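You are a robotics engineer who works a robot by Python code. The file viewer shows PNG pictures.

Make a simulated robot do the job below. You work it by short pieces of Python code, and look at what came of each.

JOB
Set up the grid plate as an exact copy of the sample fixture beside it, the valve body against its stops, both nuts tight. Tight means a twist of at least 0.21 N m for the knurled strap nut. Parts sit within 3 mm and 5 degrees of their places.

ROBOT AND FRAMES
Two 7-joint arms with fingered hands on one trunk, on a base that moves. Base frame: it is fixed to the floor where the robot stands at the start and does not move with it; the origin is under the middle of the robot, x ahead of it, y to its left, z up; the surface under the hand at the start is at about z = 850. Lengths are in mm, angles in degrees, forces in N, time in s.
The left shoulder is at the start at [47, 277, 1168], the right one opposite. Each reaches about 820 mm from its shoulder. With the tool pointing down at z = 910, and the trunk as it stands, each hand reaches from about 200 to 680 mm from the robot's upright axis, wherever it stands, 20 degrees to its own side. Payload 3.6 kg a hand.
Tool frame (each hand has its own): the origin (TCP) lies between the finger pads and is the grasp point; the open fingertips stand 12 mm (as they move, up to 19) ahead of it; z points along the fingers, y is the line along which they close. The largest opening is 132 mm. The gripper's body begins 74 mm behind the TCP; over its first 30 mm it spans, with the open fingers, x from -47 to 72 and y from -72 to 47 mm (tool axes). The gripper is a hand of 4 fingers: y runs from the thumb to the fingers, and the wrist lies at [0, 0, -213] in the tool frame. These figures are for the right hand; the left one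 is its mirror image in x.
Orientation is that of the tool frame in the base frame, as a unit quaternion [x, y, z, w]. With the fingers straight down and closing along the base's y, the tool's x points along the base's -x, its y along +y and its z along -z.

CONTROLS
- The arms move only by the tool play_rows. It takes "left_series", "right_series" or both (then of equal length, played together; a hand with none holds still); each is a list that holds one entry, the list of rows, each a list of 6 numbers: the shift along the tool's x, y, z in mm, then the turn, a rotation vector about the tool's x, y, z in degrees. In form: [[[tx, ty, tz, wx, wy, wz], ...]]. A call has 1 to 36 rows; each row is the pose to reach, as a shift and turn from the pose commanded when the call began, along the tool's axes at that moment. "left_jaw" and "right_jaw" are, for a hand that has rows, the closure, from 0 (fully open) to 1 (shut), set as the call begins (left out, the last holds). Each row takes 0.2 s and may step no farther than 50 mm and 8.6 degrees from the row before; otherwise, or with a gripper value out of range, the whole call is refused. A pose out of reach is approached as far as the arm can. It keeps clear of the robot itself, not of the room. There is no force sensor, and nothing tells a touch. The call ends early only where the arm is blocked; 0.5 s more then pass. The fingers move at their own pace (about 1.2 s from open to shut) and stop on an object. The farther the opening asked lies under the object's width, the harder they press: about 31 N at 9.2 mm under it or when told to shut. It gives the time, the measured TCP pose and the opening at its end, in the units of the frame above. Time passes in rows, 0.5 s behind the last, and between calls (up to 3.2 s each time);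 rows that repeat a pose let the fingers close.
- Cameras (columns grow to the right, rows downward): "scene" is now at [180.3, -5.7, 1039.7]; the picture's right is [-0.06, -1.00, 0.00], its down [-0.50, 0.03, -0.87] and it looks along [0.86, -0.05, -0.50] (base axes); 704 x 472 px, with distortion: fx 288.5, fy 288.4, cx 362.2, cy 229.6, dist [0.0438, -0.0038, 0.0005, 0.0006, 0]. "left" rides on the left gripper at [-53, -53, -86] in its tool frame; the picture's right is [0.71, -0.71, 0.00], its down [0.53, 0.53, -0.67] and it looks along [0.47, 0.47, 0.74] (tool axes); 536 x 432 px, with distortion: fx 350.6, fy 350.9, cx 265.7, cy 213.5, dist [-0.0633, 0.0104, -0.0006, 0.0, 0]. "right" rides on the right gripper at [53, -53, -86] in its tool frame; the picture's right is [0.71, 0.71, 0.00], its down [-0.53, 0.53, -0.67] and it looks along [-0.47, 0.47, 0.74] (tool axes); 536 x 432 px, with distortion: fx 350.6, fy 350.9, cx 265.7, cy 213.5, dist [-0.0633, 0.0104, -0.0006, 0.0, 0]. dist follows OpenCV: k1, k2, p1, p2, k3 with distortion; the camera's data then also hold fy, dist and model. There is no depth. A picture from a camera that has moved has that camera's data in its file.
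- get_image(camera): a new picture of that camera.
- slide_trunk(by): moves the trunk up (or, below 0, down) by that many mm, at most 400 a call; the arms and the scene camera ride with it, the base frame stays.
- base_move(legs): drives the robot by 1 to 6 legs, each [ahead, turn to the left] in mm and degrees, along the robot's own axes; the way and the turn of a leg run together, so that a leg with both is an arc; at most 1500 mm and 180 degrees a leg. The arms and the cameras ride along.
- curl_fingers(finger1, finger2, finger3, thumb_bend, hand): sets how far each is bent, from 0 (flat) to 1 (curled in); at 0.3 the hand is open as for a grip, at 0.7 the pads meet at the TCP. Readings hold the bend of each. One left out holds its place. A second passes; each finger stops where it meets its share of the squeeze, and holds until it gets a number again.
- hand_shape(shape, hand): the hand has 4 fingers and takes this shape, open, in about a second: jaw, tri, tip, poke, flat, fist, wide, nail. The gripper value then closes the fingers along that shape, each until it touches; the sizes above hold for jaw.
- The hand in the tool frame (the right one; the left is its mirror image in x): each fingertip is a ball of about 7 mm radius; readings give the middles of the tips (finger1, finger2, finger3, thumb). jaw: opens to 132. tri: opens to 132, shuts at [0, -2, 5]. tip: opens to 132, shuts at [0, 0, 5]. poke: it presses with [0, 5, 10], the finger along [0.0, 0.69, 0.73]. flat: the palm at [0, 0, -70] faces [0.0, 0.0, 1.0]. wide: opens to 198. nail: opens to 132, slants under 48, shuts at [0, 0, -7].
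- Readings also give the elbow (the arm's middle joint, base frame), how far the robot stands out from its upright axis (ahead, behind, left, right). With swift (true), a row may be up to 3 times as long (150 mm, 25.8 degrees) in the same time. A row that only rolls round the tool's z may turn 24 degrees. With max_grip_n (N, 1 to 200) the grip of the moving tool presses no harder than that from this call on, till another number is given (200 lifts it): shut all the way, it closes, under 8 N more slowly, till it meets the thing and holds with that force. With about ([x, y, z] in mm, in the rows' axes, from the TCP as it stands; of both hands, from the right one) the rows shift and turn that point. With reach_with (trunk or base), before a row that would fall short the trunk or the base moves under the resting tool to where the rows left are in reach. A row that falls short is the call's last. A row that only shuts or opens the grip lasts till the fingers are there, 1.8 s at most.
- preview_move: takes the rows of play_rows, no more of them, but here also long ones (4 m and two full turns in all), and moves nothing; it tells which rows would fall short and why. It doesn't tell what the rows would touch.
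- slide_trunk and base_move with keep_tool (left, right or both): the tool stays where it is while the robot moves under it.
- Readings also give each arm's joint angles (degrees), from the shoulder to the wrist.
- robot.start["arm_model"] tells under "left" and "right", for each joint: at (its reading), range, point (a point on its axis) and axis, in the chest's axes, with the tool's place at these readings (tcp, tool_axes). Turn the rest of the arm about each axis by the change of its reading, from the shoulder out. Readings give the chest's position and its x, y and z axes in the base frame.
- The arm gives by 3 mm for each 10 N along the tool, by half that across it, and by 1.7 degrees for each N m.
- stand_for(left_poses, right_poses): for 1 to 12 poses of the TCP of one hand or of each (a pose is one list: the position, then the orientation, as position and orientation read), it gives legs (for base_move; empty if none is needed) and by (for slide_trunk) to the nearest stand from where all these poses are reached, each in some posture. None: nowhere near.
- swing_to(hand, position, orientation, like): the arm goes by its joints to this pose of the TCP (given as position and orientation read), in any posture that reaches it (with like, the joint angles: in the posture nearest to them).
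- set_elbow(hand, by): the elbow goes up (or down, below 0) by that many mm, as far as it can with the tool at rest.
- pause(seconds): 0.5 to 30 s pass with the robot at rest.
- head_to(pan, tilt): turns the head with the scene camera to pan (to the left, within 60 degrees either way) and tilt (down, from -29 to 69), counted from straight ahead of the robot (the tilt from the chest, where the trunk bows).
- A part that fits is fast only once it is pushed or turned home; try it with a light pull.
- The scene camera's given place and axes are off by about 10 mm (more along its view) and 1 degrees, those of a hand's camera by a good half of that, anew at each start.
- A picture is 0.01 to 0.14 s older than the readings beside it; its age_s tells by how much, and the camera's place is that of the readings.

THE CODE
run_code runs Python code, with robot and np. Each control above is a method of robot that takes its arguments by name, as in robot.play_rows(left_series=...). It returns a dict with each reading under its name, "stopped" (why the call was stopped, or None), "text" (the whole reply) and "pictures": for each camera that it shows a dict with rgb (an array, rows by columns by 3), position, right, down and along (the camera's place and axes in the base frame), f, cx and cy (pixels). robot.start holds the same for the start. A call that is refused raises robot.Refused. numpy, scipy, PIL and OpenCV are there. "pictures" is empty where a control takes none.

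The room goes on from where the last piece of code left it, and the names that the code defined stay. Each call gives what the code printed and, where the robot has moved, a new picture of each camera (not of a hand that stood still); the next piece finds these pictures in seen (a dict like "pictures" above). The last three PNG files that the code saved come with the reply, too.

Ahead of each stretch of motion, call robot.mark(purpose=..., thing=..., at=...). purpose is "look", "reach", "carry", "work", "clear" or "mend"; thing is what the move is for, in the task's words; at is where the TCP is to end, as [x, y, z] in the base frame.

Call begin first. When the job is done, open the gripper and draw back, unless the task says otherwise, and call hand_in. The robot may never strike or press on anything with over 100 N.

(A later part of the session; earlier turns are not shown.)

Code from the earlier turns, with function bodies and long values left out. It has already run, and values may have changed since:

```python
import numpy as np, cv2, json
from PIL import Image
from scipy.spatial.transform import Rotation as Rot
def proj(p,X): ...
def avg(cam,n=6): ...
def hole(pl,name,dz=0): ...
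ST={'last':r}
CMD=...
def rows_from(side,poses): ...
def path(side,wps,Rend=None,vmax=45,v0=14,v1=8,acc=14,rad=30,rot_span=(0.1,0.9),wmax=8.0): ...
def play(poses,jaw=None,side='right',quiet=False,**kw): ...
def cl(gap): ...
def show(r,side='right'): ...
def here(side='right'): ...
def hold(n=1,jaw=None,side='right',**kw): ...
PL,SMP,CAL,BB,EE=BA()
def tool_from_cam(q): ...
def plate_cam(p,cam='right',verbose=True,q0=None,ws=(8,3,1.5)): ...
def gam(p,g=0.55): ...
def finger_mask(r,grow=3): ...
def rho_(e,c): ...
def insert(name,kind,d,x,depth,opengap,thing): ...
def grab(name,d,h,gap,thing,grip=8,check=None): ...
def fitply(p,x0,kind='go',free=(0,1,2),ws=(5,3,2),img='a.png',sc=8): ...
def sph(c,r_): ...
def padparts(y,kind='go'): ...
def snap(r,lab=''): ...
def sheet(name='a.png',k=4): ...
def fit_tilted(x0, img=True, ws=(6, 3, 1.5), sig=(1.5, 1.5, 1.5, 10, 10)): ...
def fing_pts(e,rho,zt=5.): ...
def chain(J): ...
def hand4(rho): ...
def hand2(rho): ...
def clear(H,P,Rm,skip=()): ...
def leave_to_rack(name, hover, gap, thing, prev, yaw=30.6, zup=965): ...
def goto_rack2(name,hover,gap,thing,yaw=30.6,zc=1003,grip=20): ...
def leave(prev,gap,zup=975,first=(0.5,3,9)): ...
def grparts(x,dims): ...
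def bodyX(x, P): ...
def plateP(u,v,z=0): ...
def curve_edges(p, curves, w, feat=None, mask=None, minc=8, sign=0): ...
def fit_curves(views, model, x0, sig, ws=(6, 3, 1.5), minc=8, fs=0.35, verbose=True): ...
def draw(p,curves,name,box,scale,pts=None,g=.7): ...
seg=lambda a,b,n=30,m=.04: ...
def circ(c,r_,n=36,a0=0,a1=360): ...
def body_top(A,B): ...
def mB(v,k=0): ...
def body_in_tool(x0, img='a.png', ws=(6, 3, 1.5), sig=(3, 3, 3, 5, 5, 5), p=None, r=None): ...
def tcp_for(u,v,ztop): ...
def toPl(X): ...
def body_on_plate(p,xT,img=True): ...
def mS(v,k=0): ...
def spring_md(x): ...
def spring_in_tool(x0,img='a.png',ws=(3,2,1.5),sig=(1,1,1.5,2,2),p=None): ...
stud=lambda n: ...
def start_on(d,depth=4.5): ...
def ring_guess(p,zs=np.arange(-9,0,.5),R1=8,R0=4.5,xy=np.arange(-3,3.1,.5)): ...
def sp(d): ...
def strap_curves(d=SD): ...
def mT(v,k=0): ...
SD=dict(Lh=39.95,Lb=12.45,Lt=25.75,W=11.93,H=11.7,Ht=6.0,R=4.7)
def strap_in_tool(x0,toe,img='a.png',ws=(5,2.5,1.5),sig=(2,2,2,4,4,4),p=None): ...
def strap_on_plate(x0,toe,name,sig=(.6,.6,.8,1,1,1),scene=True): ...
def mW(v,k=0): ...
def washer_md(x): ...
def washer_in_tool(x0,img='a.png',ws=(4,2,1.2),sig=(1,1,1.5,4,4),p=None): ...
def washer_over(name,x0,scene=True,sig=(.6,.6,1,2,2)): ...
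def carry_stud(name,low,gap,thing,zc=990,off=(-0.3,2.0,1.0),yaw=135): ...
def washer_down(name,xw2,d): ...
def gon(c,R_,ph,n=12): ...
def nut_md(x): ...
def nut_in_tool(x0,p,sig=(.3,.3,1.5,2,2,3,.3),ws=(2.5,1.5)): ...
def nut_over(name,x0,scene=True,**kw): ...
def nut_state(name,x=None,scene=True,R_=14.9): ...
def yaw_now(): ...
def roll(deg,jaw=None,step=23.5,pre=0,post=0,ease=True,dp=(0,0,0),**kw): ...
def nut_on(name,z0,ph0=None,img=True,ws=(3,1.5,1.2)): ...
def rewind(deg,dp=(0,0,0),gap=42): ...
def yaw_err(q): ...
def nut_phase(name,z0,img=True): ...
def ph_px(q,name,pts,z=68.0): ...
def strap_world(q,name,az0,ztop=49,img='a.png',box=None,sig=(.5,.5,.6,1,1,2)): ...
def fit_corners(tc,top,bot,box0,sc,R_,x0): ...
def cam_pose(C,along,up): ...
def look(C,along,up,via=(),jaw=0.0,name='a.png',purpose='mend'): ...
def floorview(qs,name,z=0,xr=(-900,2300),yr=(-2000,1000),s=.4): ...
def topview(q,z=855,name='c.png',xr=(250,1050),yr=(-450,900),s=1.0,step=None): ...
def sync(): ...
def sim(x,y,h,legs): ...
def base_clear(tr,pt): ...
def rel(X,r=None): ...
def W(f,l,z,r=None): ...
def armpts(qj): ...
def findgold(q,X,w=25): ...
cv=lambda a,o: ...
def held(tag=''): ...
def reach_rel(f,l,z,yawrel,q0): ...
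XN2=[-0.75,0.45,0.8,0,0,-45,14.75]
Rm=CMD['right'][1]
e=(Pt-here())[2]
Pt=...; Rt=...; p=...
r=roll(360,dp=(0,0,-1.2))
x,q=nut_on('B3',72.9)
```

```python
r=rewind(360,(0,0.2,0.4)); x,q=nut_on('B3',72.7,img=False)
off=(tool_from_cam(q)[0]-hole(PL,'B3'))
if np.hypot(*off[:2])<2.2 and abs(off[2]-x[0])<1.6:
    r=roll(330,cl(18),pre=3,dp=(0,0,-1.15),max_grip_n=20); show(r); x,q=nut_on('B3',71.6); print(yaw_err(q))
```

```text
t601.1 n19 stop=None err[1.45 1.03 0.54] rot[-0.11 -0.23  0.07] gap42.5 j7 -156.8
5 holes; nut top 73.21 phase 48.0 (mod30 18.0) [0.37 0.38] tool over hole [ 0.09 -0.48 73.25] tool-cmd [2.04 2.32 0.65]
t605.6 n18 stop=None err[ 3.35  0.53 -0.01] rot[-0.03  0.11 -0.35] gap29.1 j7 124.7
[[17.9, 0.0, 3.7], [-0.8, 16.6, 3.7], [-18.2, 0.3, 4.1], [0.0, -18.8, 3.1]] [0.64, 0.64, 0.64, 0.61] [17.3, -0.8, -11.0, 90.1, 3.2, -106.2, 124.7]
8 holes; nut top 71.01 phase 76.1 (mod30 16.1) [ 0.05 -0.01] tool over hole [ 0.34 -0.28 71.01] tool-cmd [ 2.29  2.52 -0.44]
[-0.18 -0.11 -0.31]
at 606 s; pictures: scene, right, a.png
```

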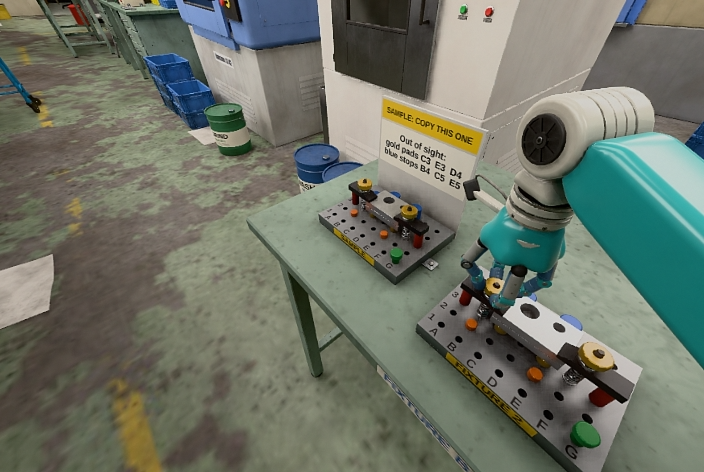

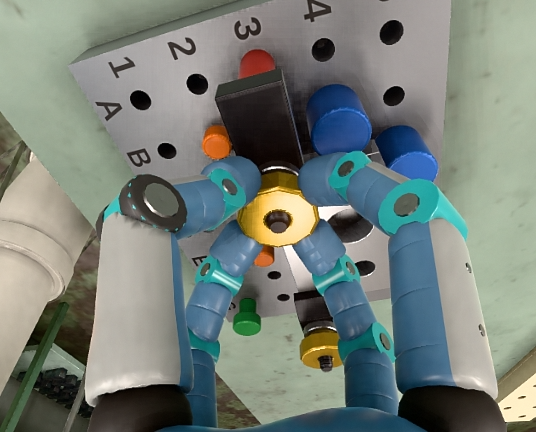

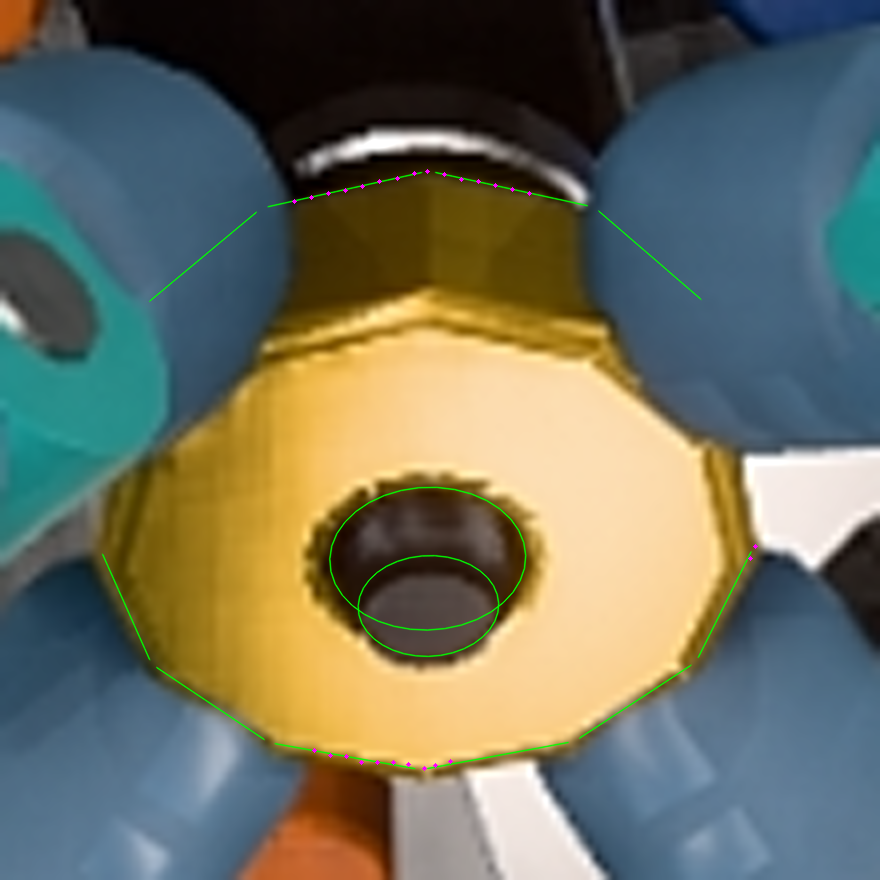

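```python
z=71.3
for k in range(2):
    r=rewind(330,(0,0,0)); x,q=nut_on('B3',z,img=False); off=(tool_from_cam(q)[0]-hole(PL,'B3'))
    if r['stopped'] or np.hypot(*off[:2])>2.2: break
    r=roll(330,cl(18),pre=3,dp=(0,0,-1.15),max_grip_n=20); z-=1.15; x,q=nut_on('B3',z); print(yaw_err(q))
    if r['stopped'] or yaw_err(q)[2]>0.3: break
show(r)
```

```text
t610.3 n17 stop=None err[3.25 1.83 0.29] rot[-0.34 -0.12  0.19] gap41.0 j7 -157.0
5 holes; nut top 71.99 phase 47.7 (mod30 17.7) [0.41 0.32] tool over hole [ 1.05 -0.4  72.35] tool-cmd [3.  2.4 0.9]
t615.2 n18 stop=None err[ 1.85  0.93 -0.86] rot[-0.06  0.22 -0.21] gap27.2 j7 125.1
8 holes; nut top 69.76 phase 77.5 (mod30 17.5) [-0.07  0.06] tool over hole [ 0.65  0.3  70.55] tool-cmd [2.6  3.1  0.25]
[-0.34  0.1  -0.19]
t619.9 n17 stop=None err[ 1.35  0.43 -0.96] rot[-0.12  0.11  0.19] gap41.4 j7 -157.1
5 holes; nut top 70.74 phase 47.0 (mod30 17.0) [0.33 0.23] tool over hole [ 0.49 -0.21 70.37] tool-cmd [2.44 2.59 0.07]
t624.3 n18 stop=None err[ 1.65  0.73 -0.51] rot[ 0.14 -0.08 -0.46] gap27.4 j7 126.2
8 holes; nut top 68.73 phase 76.4 (mod30 16.4) [-0.03 -0.05] tool over hole [ 0.09  0.32 68.19] tool-cmd [ 2.04  3.12 -0.96]
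[ 0.05 -0.05 -0.33]
[[18.2, 0.2, 3.7], [0.2, 18.0, 3.8], [-17.8, 0.3, 3.9], [0.2, -17.3, 4.5]] [0.64, 0.64, 0.64, 0.62] [17.3, 0.4, -12.3, 89.9, 4.8, -105.6, 126.2]
at 624 s; pictures: scene, a.png
```

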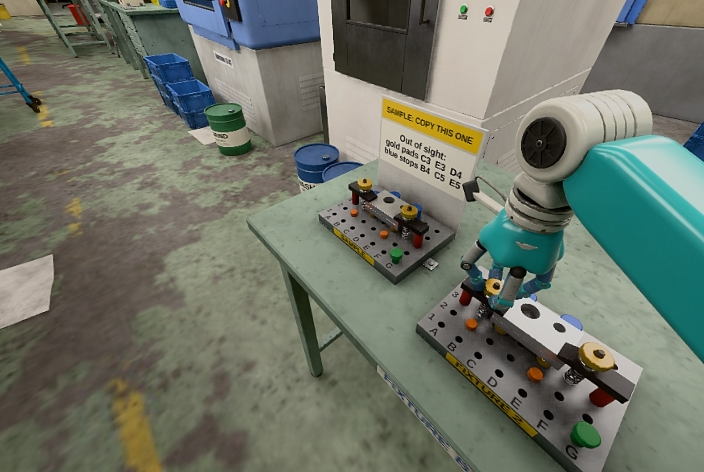

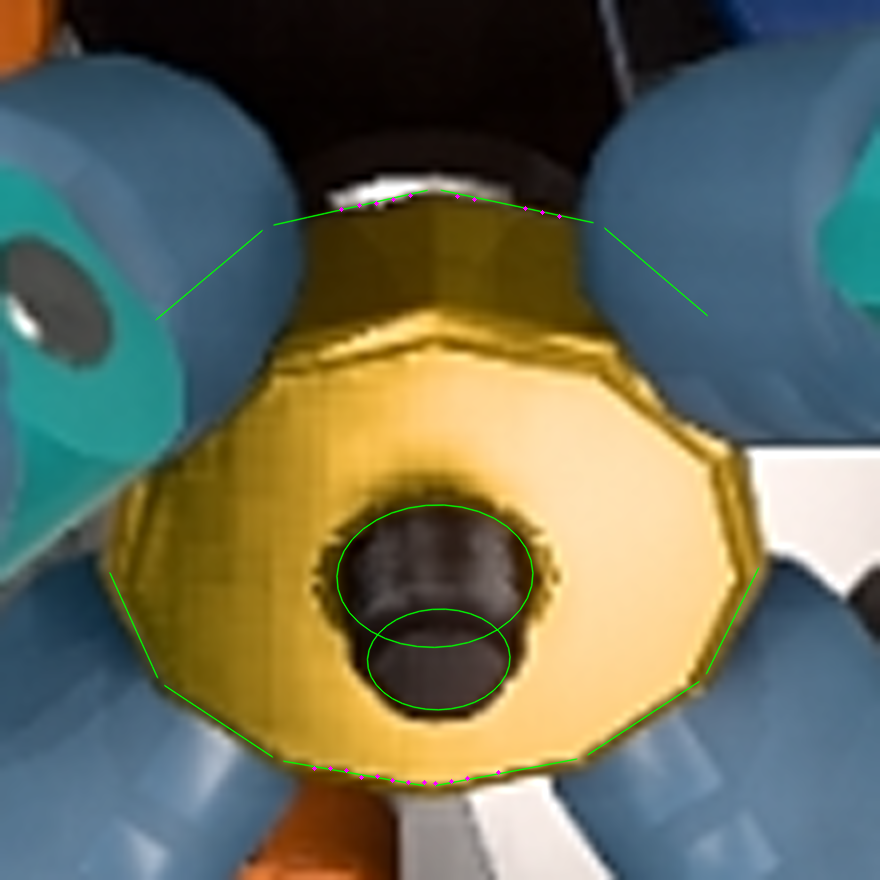

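```python
r=rewind(240,(0,0.1,0)); x,q=nut_on('B3',68.9,img=False); print(yaw_err(q))
r=roll(70,1.0,step=14,pre=3,dp=(0,0,-0.25),max_grip_n=40); show(r)
p,_=avg('right',5); q,m=plate_cam(p,verbose=False); print(yaw_err(q),len(m),tool_from_cam(q)[0]-hole(PL,'B3'))
draw(q,[],'a.png',(225,150,335,260),8,g=1)
```

```text
t628.3 n14 stop=None err[ 1.55 -0.17 -0.81] rot[-0.08 -0.24  0.13] gap41.4 j7 -72.9
6 holes; nut top 69.27 phase -43.5 (mod30 16.5) [ 0.07 -0.34] tool over hole [ 0.54 -2.37 68.92] tool-cmd [ 2.49  0.33 -0.23]
[-0.14 -0.06 -0.01]
t631.2 n9 stop=None err[ 1.45  0.73 -0.56] rot[ 0.    0.   -0.22] gap24.9 j7 -10.2
[[16.2, 0.4, 3.6], [-0.4, 18.2, 4.6], [-19.2, 0.0, 4.2], [-0.8, -17.8, 4.3]] [0.65, 0.64, 0.63, 0.62] [34.1, 29.8, -50.4, 90.6, 45.1, -89.6, -10.2]
[ 0.15  0.09 -0.17] 5 [-1.41 -1.17 67.9 ]
at 631 s; pictures: scene, right, a.png
```

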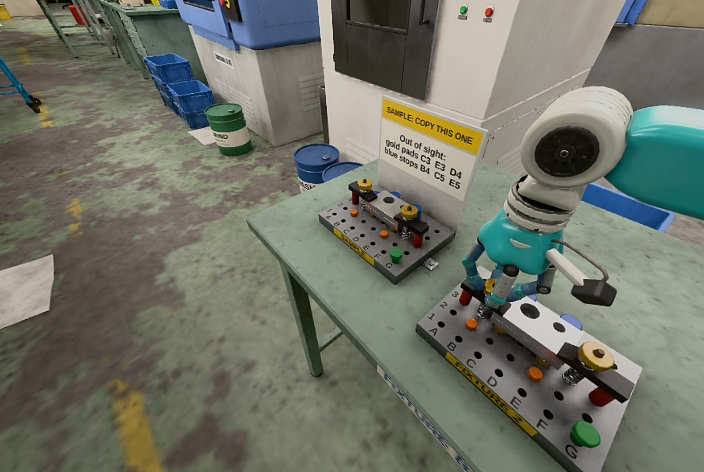

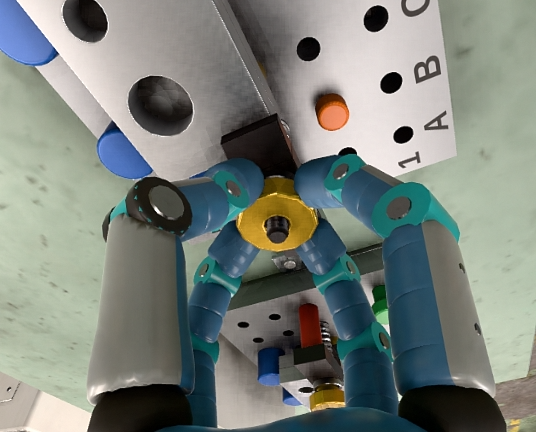

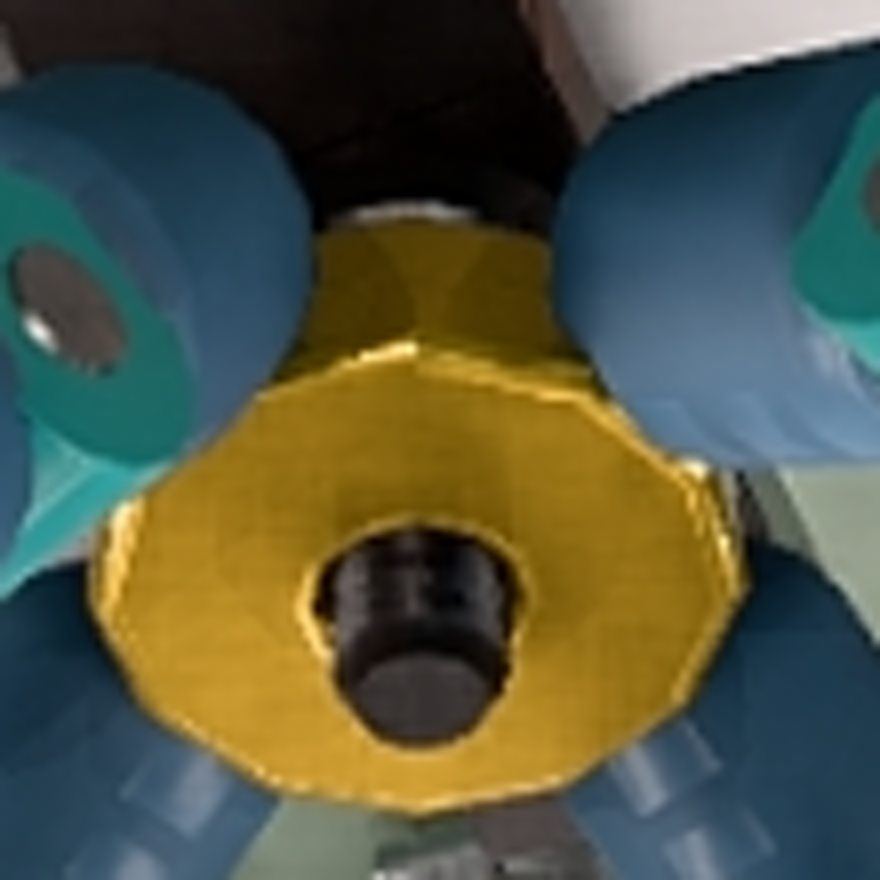

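```python
for k in range(4):
    r=roll(35,step=9,dp=(0.3,0.4,-0.05) if k==0 else (0,0,-0.05))
    p,_=avg('right',5); q,m=plate_cam(p,verbose=False); e=yaw_err(q); print(e,len(m),tool_from_cam(q)[0]-hole(PL,'B3'))
    draw(q,[],'a.png',(225,150,335,260),8,g=1)
    if r['stopped'] or e[2]>0.45: break
show(r)
```

```text
t632.6 n5 stop=None err[ 0.75  1.53 -1.61] rot[ 0.04  0.34 -0.21] gap24.9 j7 19.7
[ 0.18  0.16 -0.23] 5 [-1.79 -0.26 68.05]
t633.8 n5 stop=None err[ 0.15  1.73 -1.16] rot[0.05 0.1  0.38] gap24.9 j7 48.2
[0.08 0.01 0.4 ] 9 [-1.62  0.84 67.87]
t635.2 n5 stop=None err[ 2.05  1.13 -1.81] rot[0.   0.   0.48] gap25.0 j7 76.0
[-0.12 -0.22  0.47] 10 [-0.78  1.59 67.75]
[[16.9, -0.1, 3.6], [-0.4, 18.2, 4.6], [-19.2, 0.0, 4.2], [-0.8, -17.8, 4.3]] [0.65, 0.64, 0.63, 0.62] [22.3, 13.8, -27.3, 89.7, 22.9, -101.8, 76.0]
at 635 s; pictures: scene, right, a.png
```

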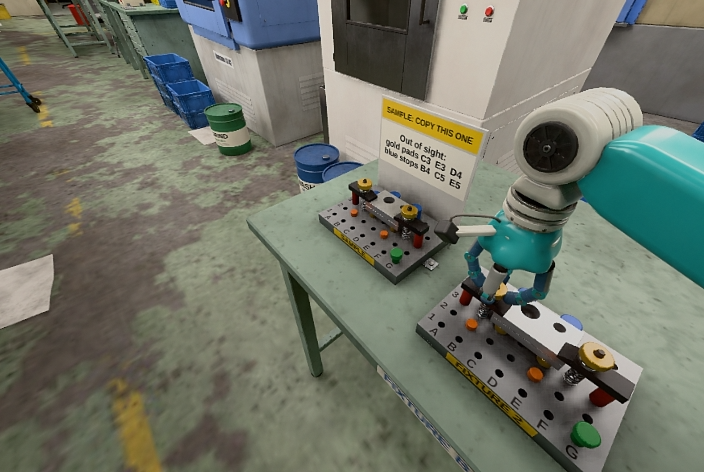

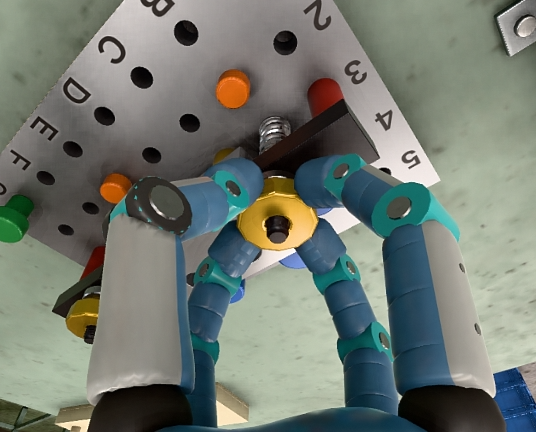

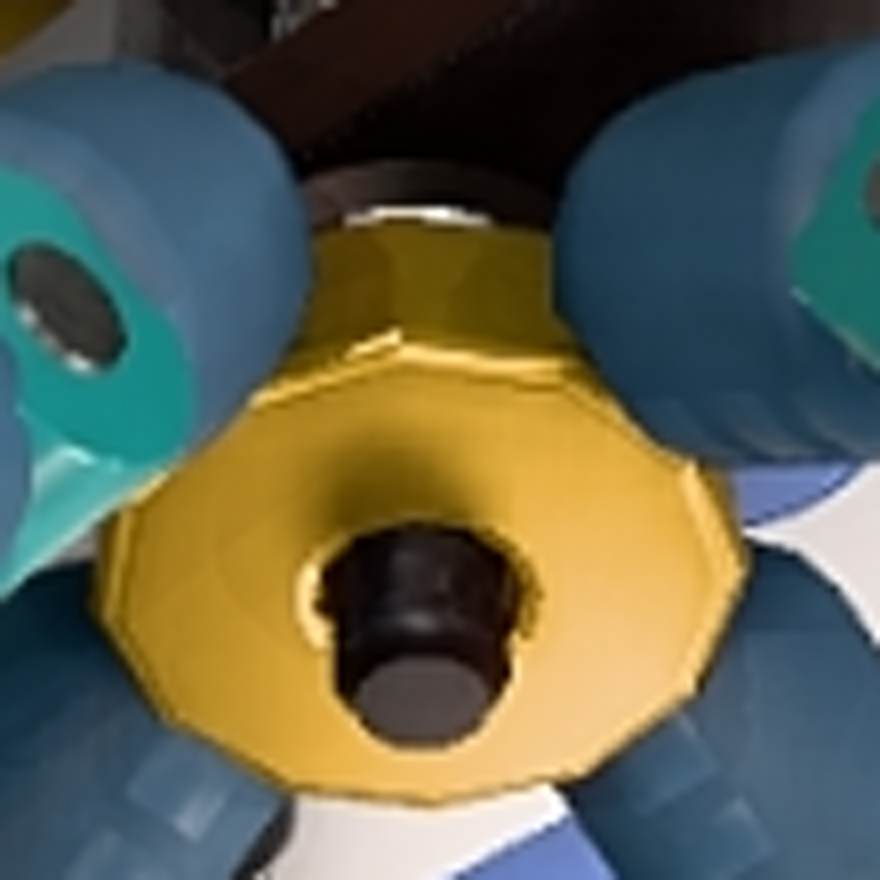

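```python
print(ph_px(q,'B3',[(398,332),(752,565),(90,608),(437,806),(590,778)]))
r=roll(22,step=5.5); show(r)
p,_=avg('right',5); q,m=plate_cam(p,verbose=False); e=yaw_err(q); print(e,len(m),tool_from_cam(q)[0]-hole(PL,'B3'))
draw(q,[],'a.png',(225,150,335,260),8,g=1)
```

```text
[(np.float64(25.9), np.float64(15.1)), (np.float64(28.1), np.float64(15.1)), (np.float64(25.5), np.float64(14.9)), (np.float64(26.7), np.float64(14.6)), (np.float64(26.3), np.float64(15.2))]
t636.7 n5 stop=None err[ 2.45  1.03 -1.81] rot[ 0.07 -0.09  0.72] gap24.9 j7 92.6
[[16.9, -0.1, 3.6], [-0.4, 18.2, 4.6], [-19.2, 0.0, 4.2], [-0.8, -17.8, 4.3]] [0.65, 0.64, 0.63, 0.62] [20.3, 9.4, -22.1, 89.7, 16.8, -103.5, 92.6]
[-0.04 -0.35  0.65] 9 [-0.24  1.75 67.69]
at 637 s; pictures: scene, right, a.png
```

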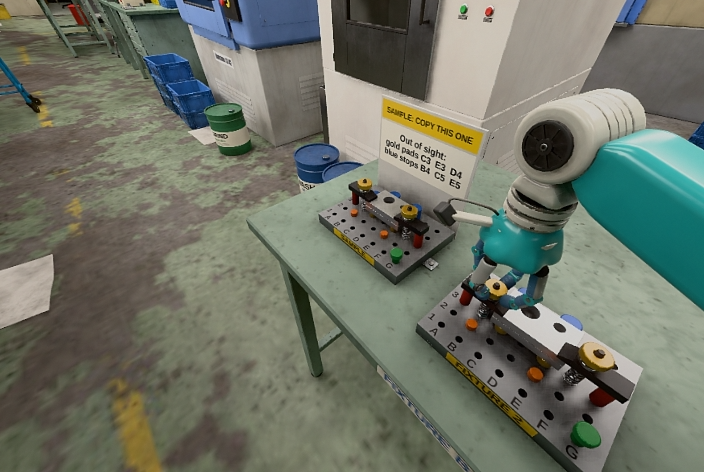

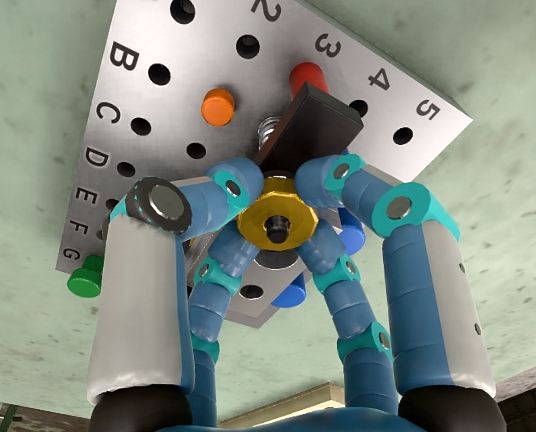

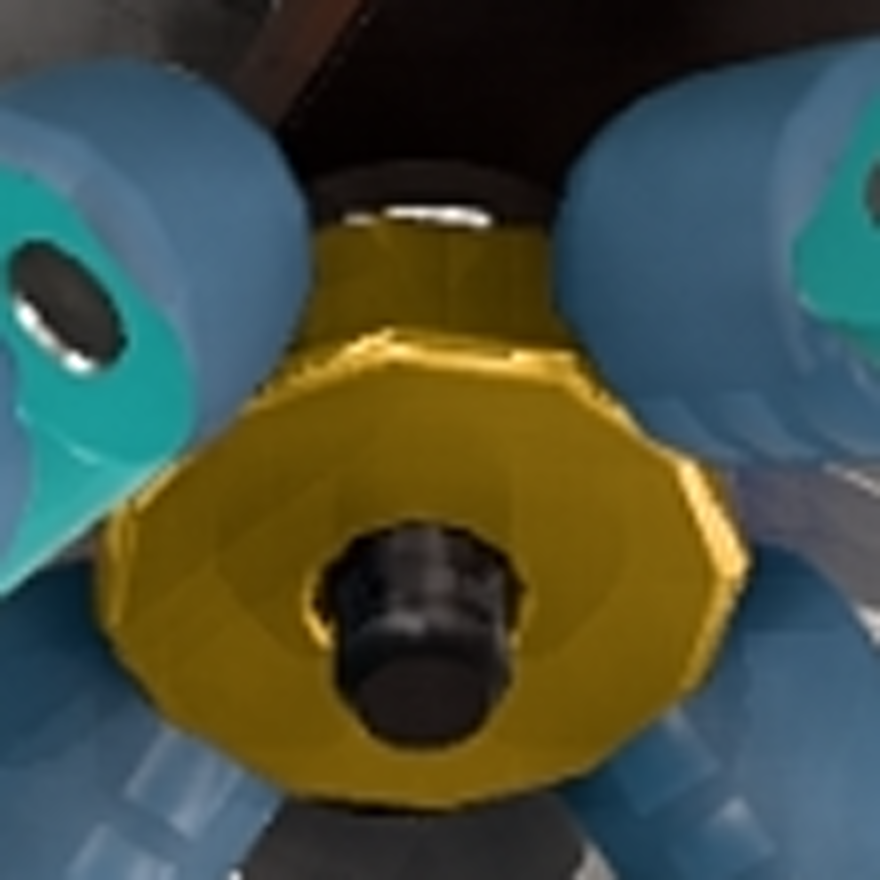

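```python
print(ph_px(q,'B3',[(388,328),(574,355),(750,562),(100,635),(445,808),(693,463)]))
def strap_fit(q,name,az0,img='a.png',box=(160,40,420,290),sc=4,mask=True):
    md=strap_world(q,name,az0); t=ST['last']['right_fingertips']
    fm=finger_mask({'right_fingertips':t},2) if mask else np.zeros(q['rgb'].shape[:2],np.uint8)
    nutm=np.zeros_like(fm); c=hole(PL,name,0); pts=np.vstack([proj(q,circ(c+[0,0,z],r_)) for z,r_ in ((69,15.5),(58,15.5),(49,12.5))]); cv2.fillConvexPoly(nutm,cv2.convexHull(pts.astype(np.int32)),1)
    keys=list(strap_curves(SD).keys()); 
    cam=q['position']; 
    def vis(x,k=0):
        C=md(x); Rw=Rot.from_euler('z',x[5]+PL[3],degrees=True).as_matrix(); l=(cam-c)@Rw; keep=['heel','l','r','bl','br','toe']
        keep+=['lb' if l[1]*np.sign(strap_curves(SD)['lb'][0,1])>12 else None,'rb' if l[1]*np.sign(strap_curves(SD)['rb'][0,1])>12 else None,'heelb' if l[0]<-41 else None,'toeb' if l[0]>27 else None]
        return [cc for cc,n in zip(C,keys) if n in keep]
    x,D=fit_curves([(q,fm|nutm)],vis,[0,0,48.3,0,0,az0],[.5,.5,.6,.7,.7,3],ws=(4,2,1.2),minc=5)
    if img: draw(q,vis(x),img,box,sc,D[0][1],g=.55)
    return x
x=strap_fit(q,'B3',-90.5)
```

```text
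[(np.float64(6.0), np.float64(15.5)), (np.float64(5.9), np.float64(15.2)), (np.float64(7.2), np.float64(14.9)), (np.float64(9.8), np.float64(14.8)), (np.float64(6.0), np.float64(14.6)), (np.float64(3.6), np.float64(14.1))]
fit [  0.42   0.07  48.46   0.69  -0.55 -90.08] n [71] med 0.15
at 637 s; pictures: a.png
```

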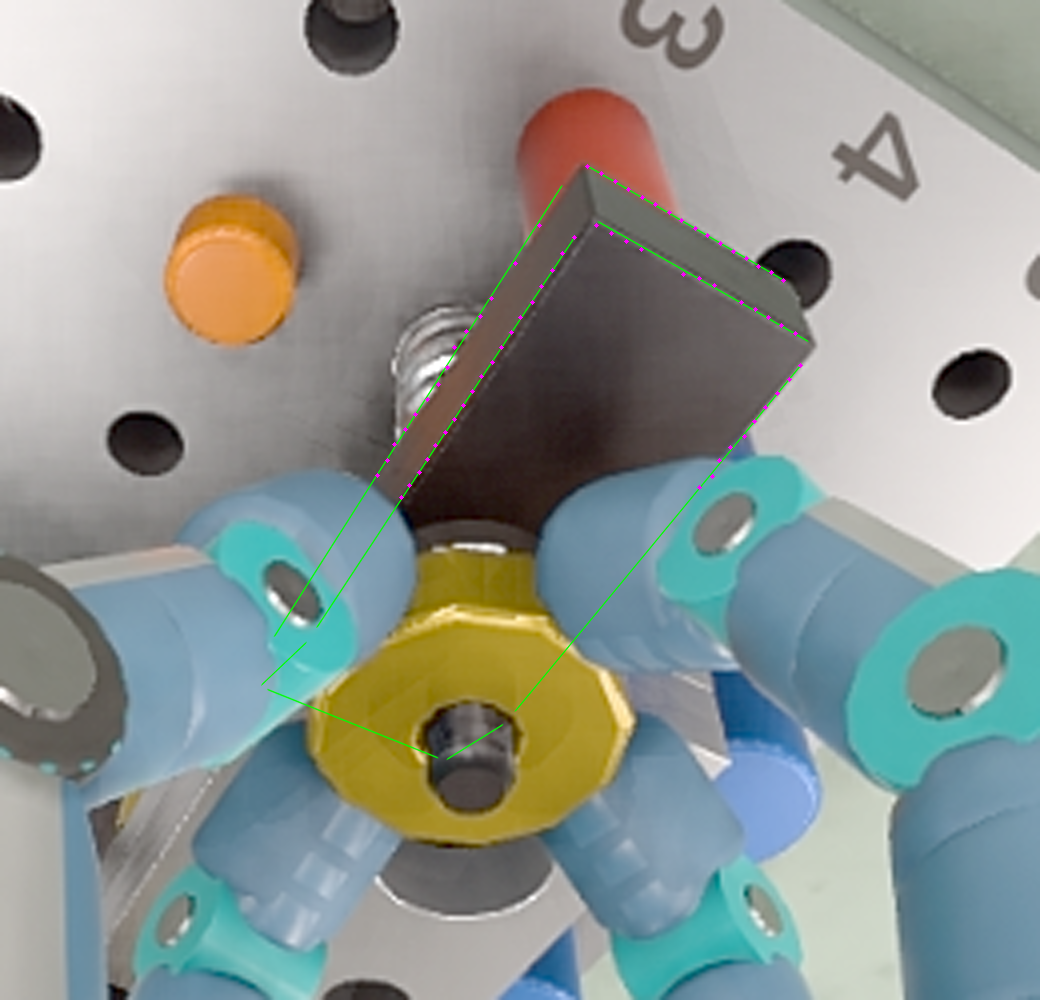

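```python
r=roll(20,step=5.5); show(r)
p,_=avg('right',5); q,m=plate_cam(p,verbose=False); e=yaw_err(q); print(e,len(m),tool_from_cam(q)[0]-hole(PL,'B3'))
draw(q,[],'a.png',(225,150,335,260),8,g=1); x=strap_fit(q,'B3',-90.3,img='b.png')
```

```text
t638.2 n5 stop=None err[ 2.65  3.83 -1.81] rot[ 0.   -0.26  0.93] gap25.0 j7 108.2
[[15.5, -0.1, 4.1], [0.0, 16.2, 5.5], [-20.6, 0.1, 5.1], [-0.2, -18.3, 4.8]] [0.65, 0.64, 0.62, 0.62] [19.1, 5.9, -18.2, 89.5, 11.9, -104.5, 108.2]
[-0.01 -0.38  0.98] 7 [ 1.68  2.36 67.91]
fit [  0.97  -0.29  47.9    0.07  -2.39 -90.39] n [68] med 0.23
at 638 s; pictures: scene, right, a.png, b.png
```

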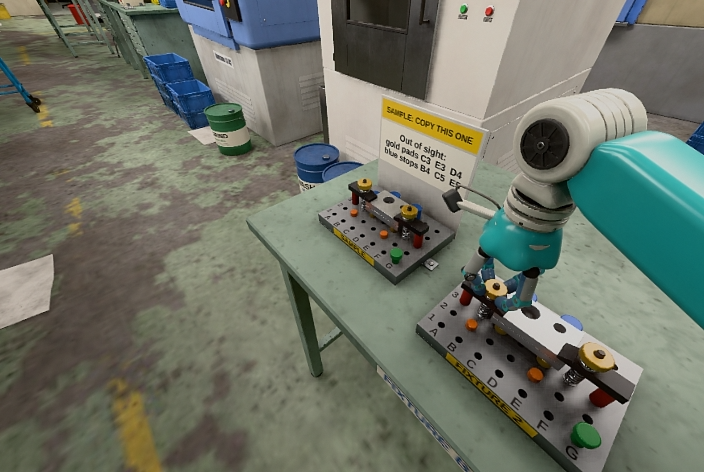

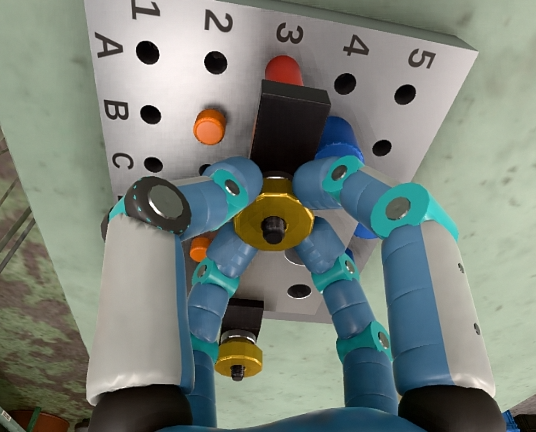

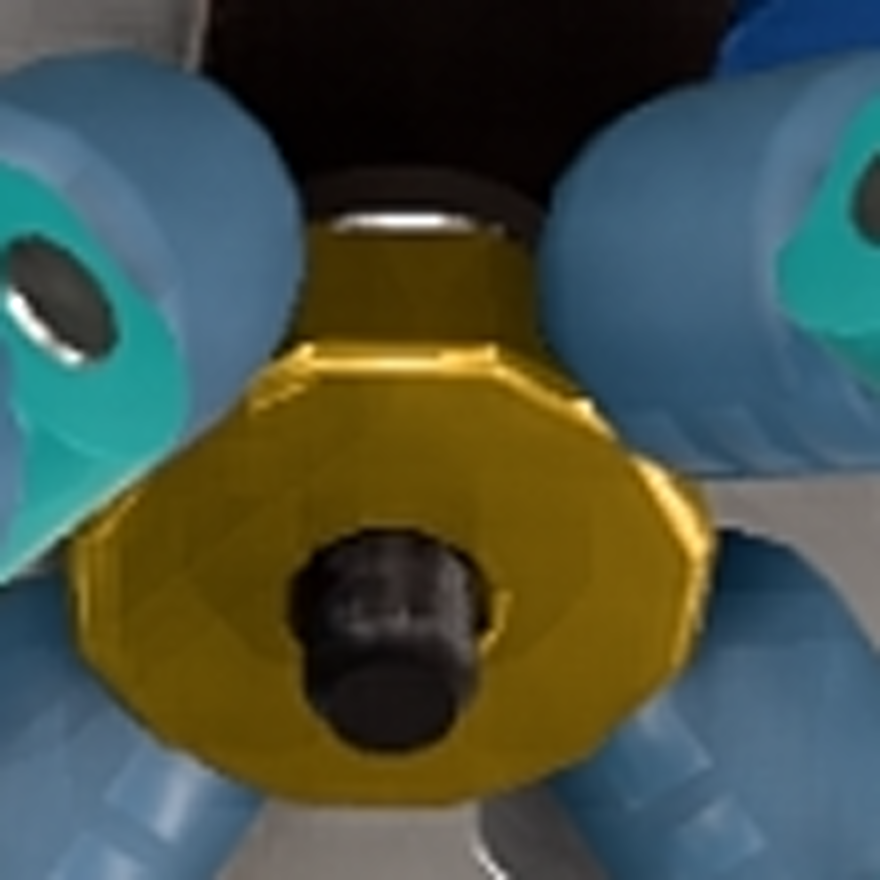

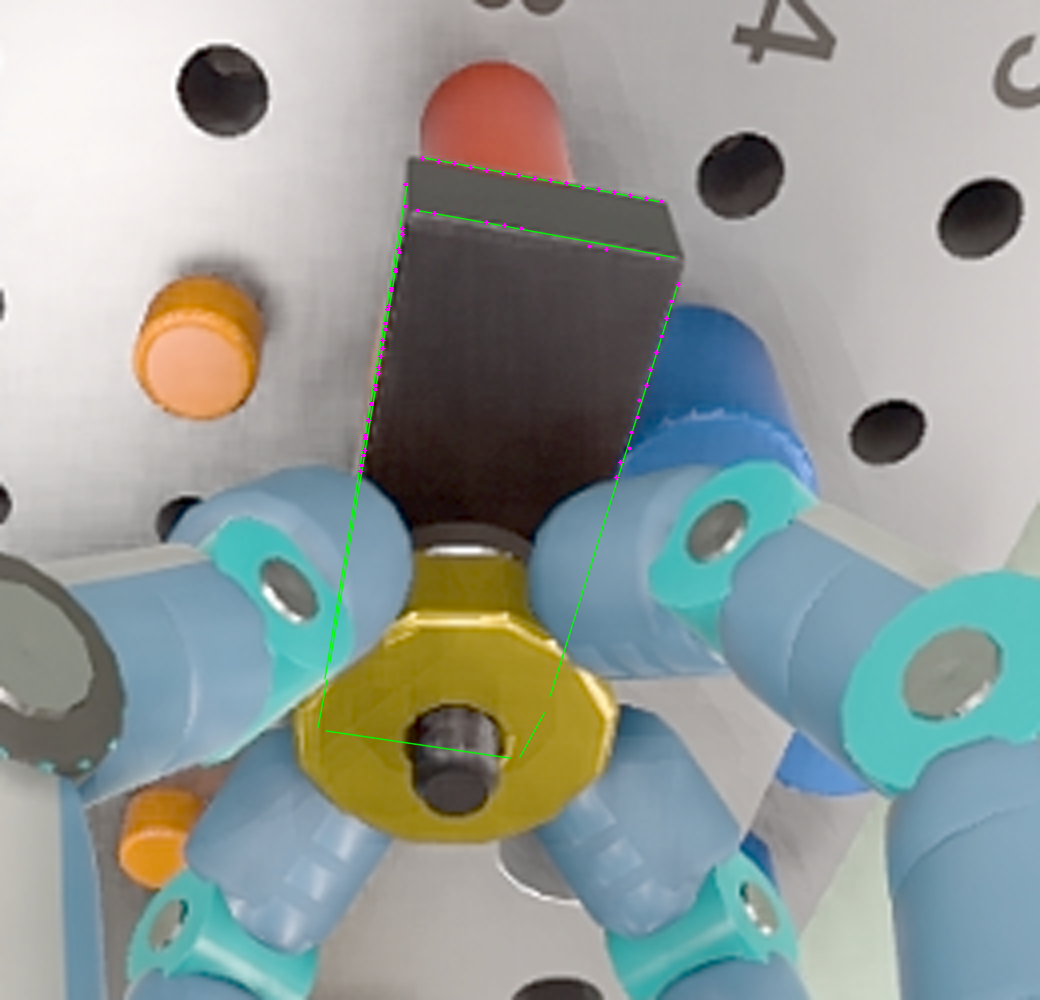

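```python
print(ph_px(q,'B3',[(312,345),(496,346),(716,530),(76,535)]))
robot.mark(purpose="clear",thing="knurled strap nut",at=(here()+[0,0,90]).tolist())
r=hold(2,cl(56)); show(r)
p,_=avg('right',5); q,m=plate_cam(p,verbose=False); print(yaw_err(q),len(m),tool_from_cam(q)[0]-hole(PL,'B3')); QT2=q
draw(q,[],'a.png',(225,150,335,260),8,g=1); x=strap_fit(q,'B3',-90.3,img='b.png')
```

```text
[(np.float64(23.2), np.float64(15.1)), (np.float64(23.7), np.float64(15.2)), (np.float64(25.7), np.float64(15.1)), (np.float64(24.5), np.float64(14.5))]
t639.5 n2 stop=None pos[489.3 319.4 943.9] err[ 2.45  1.13 -0.01] rot[ 0.   -0.26  0.06] gap55.9
[[35.1, -0.2, 5.4], [-0.3, 35.1, 5.4], [-33.8, 0.0, 4.8], [0.1, -34.9, 4.8]] [0.53, 0.53, 0.53, 0.53] [19.0, 5.7, -18.1, 89.8, 11.7, -104.8, 108.9]
[-0.11 -0.34  0.15] 8 [-0.13  0.62 68.92]
fit [  0.95  -0.32  47.48   1.51  -2.61 -90.09] n [91] med 0.26
at 640 s; pictures: scene, right, a.png, b.png
```

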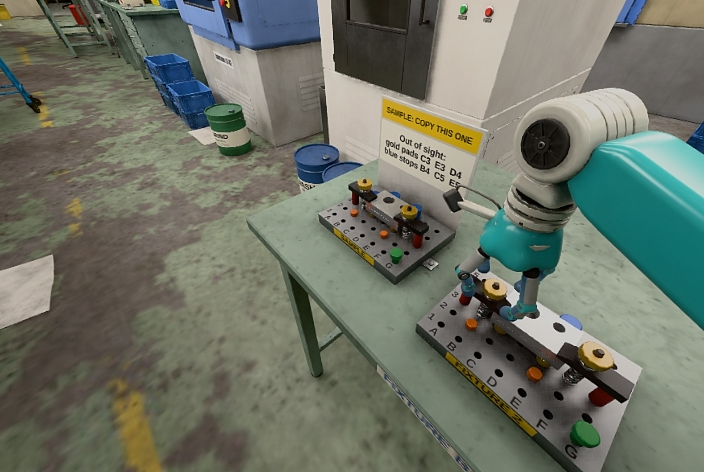

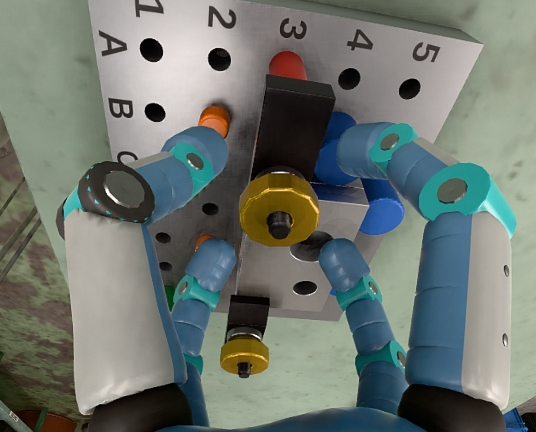

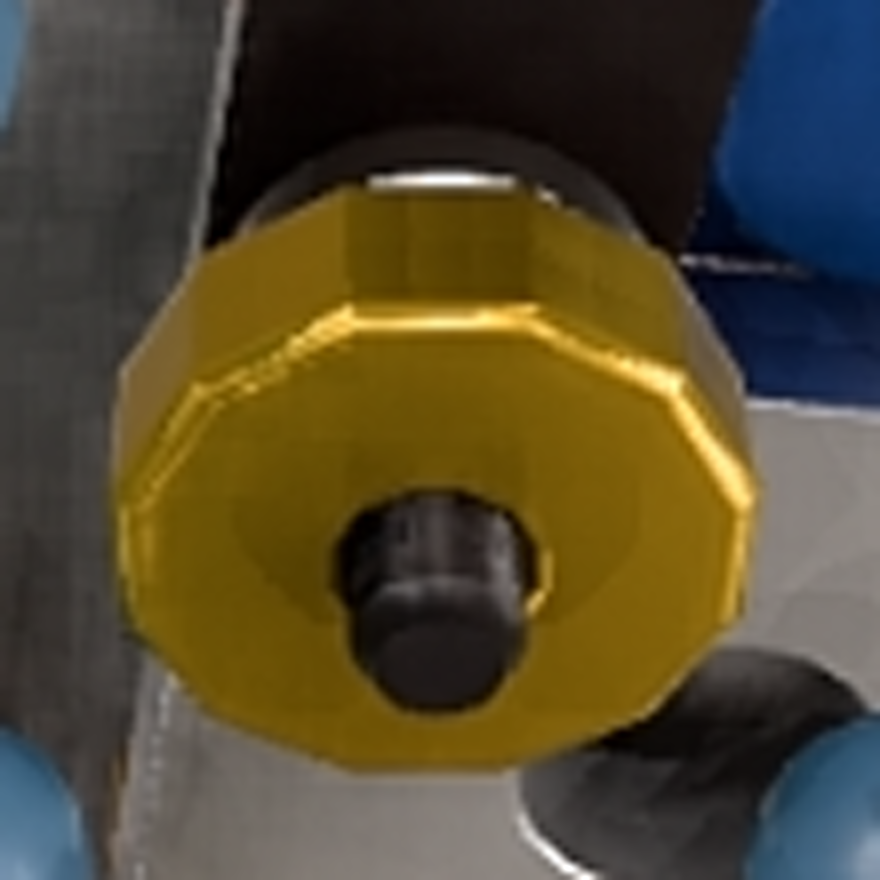

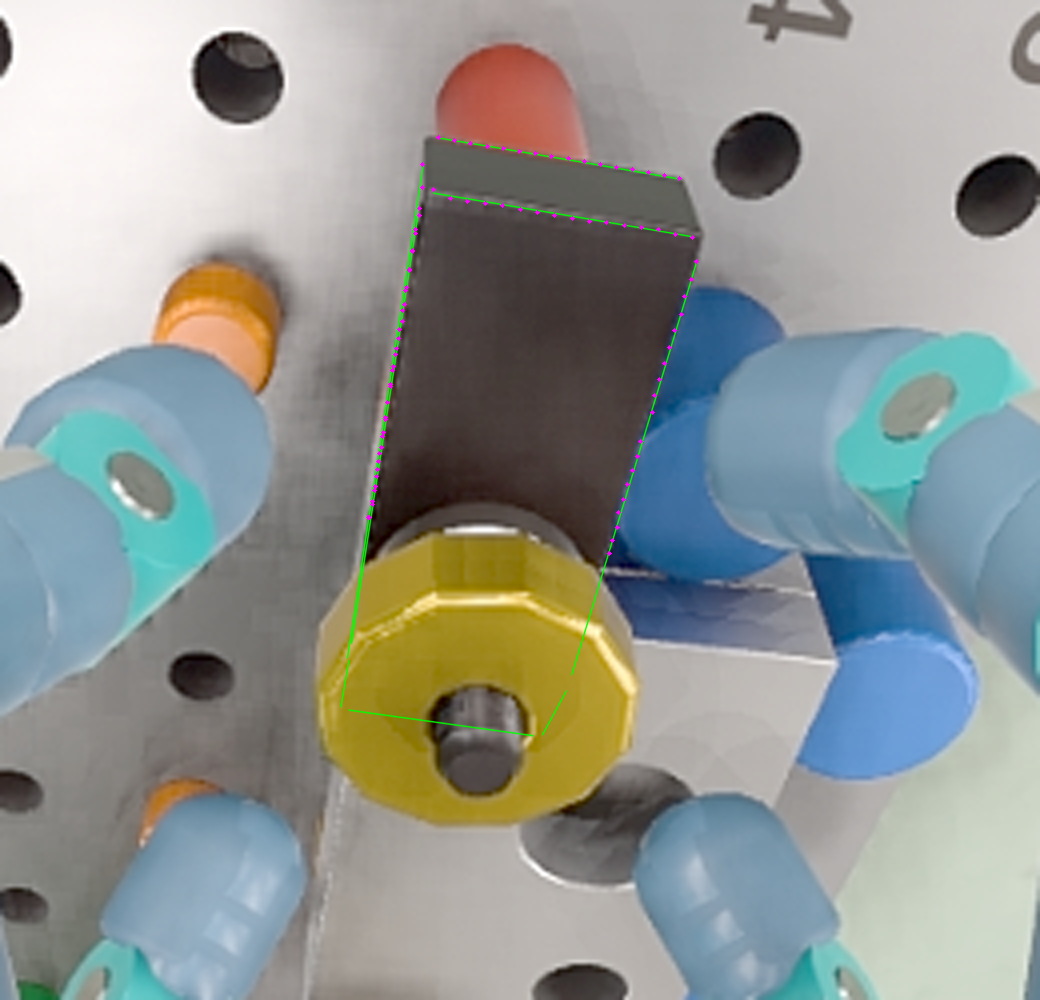

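```python
print(ph_px(q,'B3',[(350,306),(538,306),(682,378),(196,384),(760,497),(120,503)]))
p=here(); tgt=np.array([515.,305,1065]); Rf=Rot.from_euler('z',15,degrees=True).as_matrix()@CMD['right'][1]
ps=path('right',[[p[0],p[1],1000],tgt],Rf,rad=30,rot_span=(.3,1),v0=10,v1=8,acc=12,vmax=40)
pv=robot.preview_move(right_series=[rows_from('right',ps)]); print(pv['text'][:60])
robot.mark(purpose="clear",thing="knurled strap nut",at=tgt.tolist()); r=play(ps,0.0); show(r)
p,_=avg('right',6); QF,m=plate_cam(p); print(m)
s_,_=avg('scene',8); SF,ms=plate_cam(s_,'scene')
Image.fromarray(cv2.resize(gam(p,.75)['rgb'],None,fx=2.6,fy=2.6,interpolation=cv2.INTER_CUBIC)).save('a.png')
draw(SF,[],'b.png',(300,160,660,472),3.6,g=.8)
```

```text
[(np.float64(24.3), np.float64(15.1)), (np.float64(24.0), np.float64(15.1)), (np.float64(25.0), np.float64(14.8)), (np.float64(24.7), np.float64(14.7)), (np.float64(23.8), np.float64(14.9)), (np.float64(25.4), np.float64(14.5))]
every row is in reach
right fingertips at the last pose, as 
t641.1 n6 stop=None pos[ 517.1  306.1 1065.1] err[2.1 1.1 0.1] rot[-0.15 -0.38 -0.19] gap130.8
[[73.1, 0.1, 4.5], [-0.4, 72.5, 4.6], [-73.4, -0.1, 5.0], [0.0, -72.8, 5.1]] [0.3, 0.3, 0.3, 0.31] [32.7, 27.0, -28.1, 104.0, 42.9, -115.3, 115.3]
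14 holes med 0.07 cam corr [ 1.1  -0.53 -1.42  0.05  0.05  0.02] bias 0.01
['A5', 'B5', 'C1', 'C2', 'D1', 'D2', 'D5', 'E1', 'F1', 'F2', 'F5', 'G2', 'G4', 'G5']
12 holes med 0.06 cam corr [0.92 0.12 0.76 0.   0.   0.01] bias -0.06
at 641 s; pictures: scene, right, a.png, b.png
```

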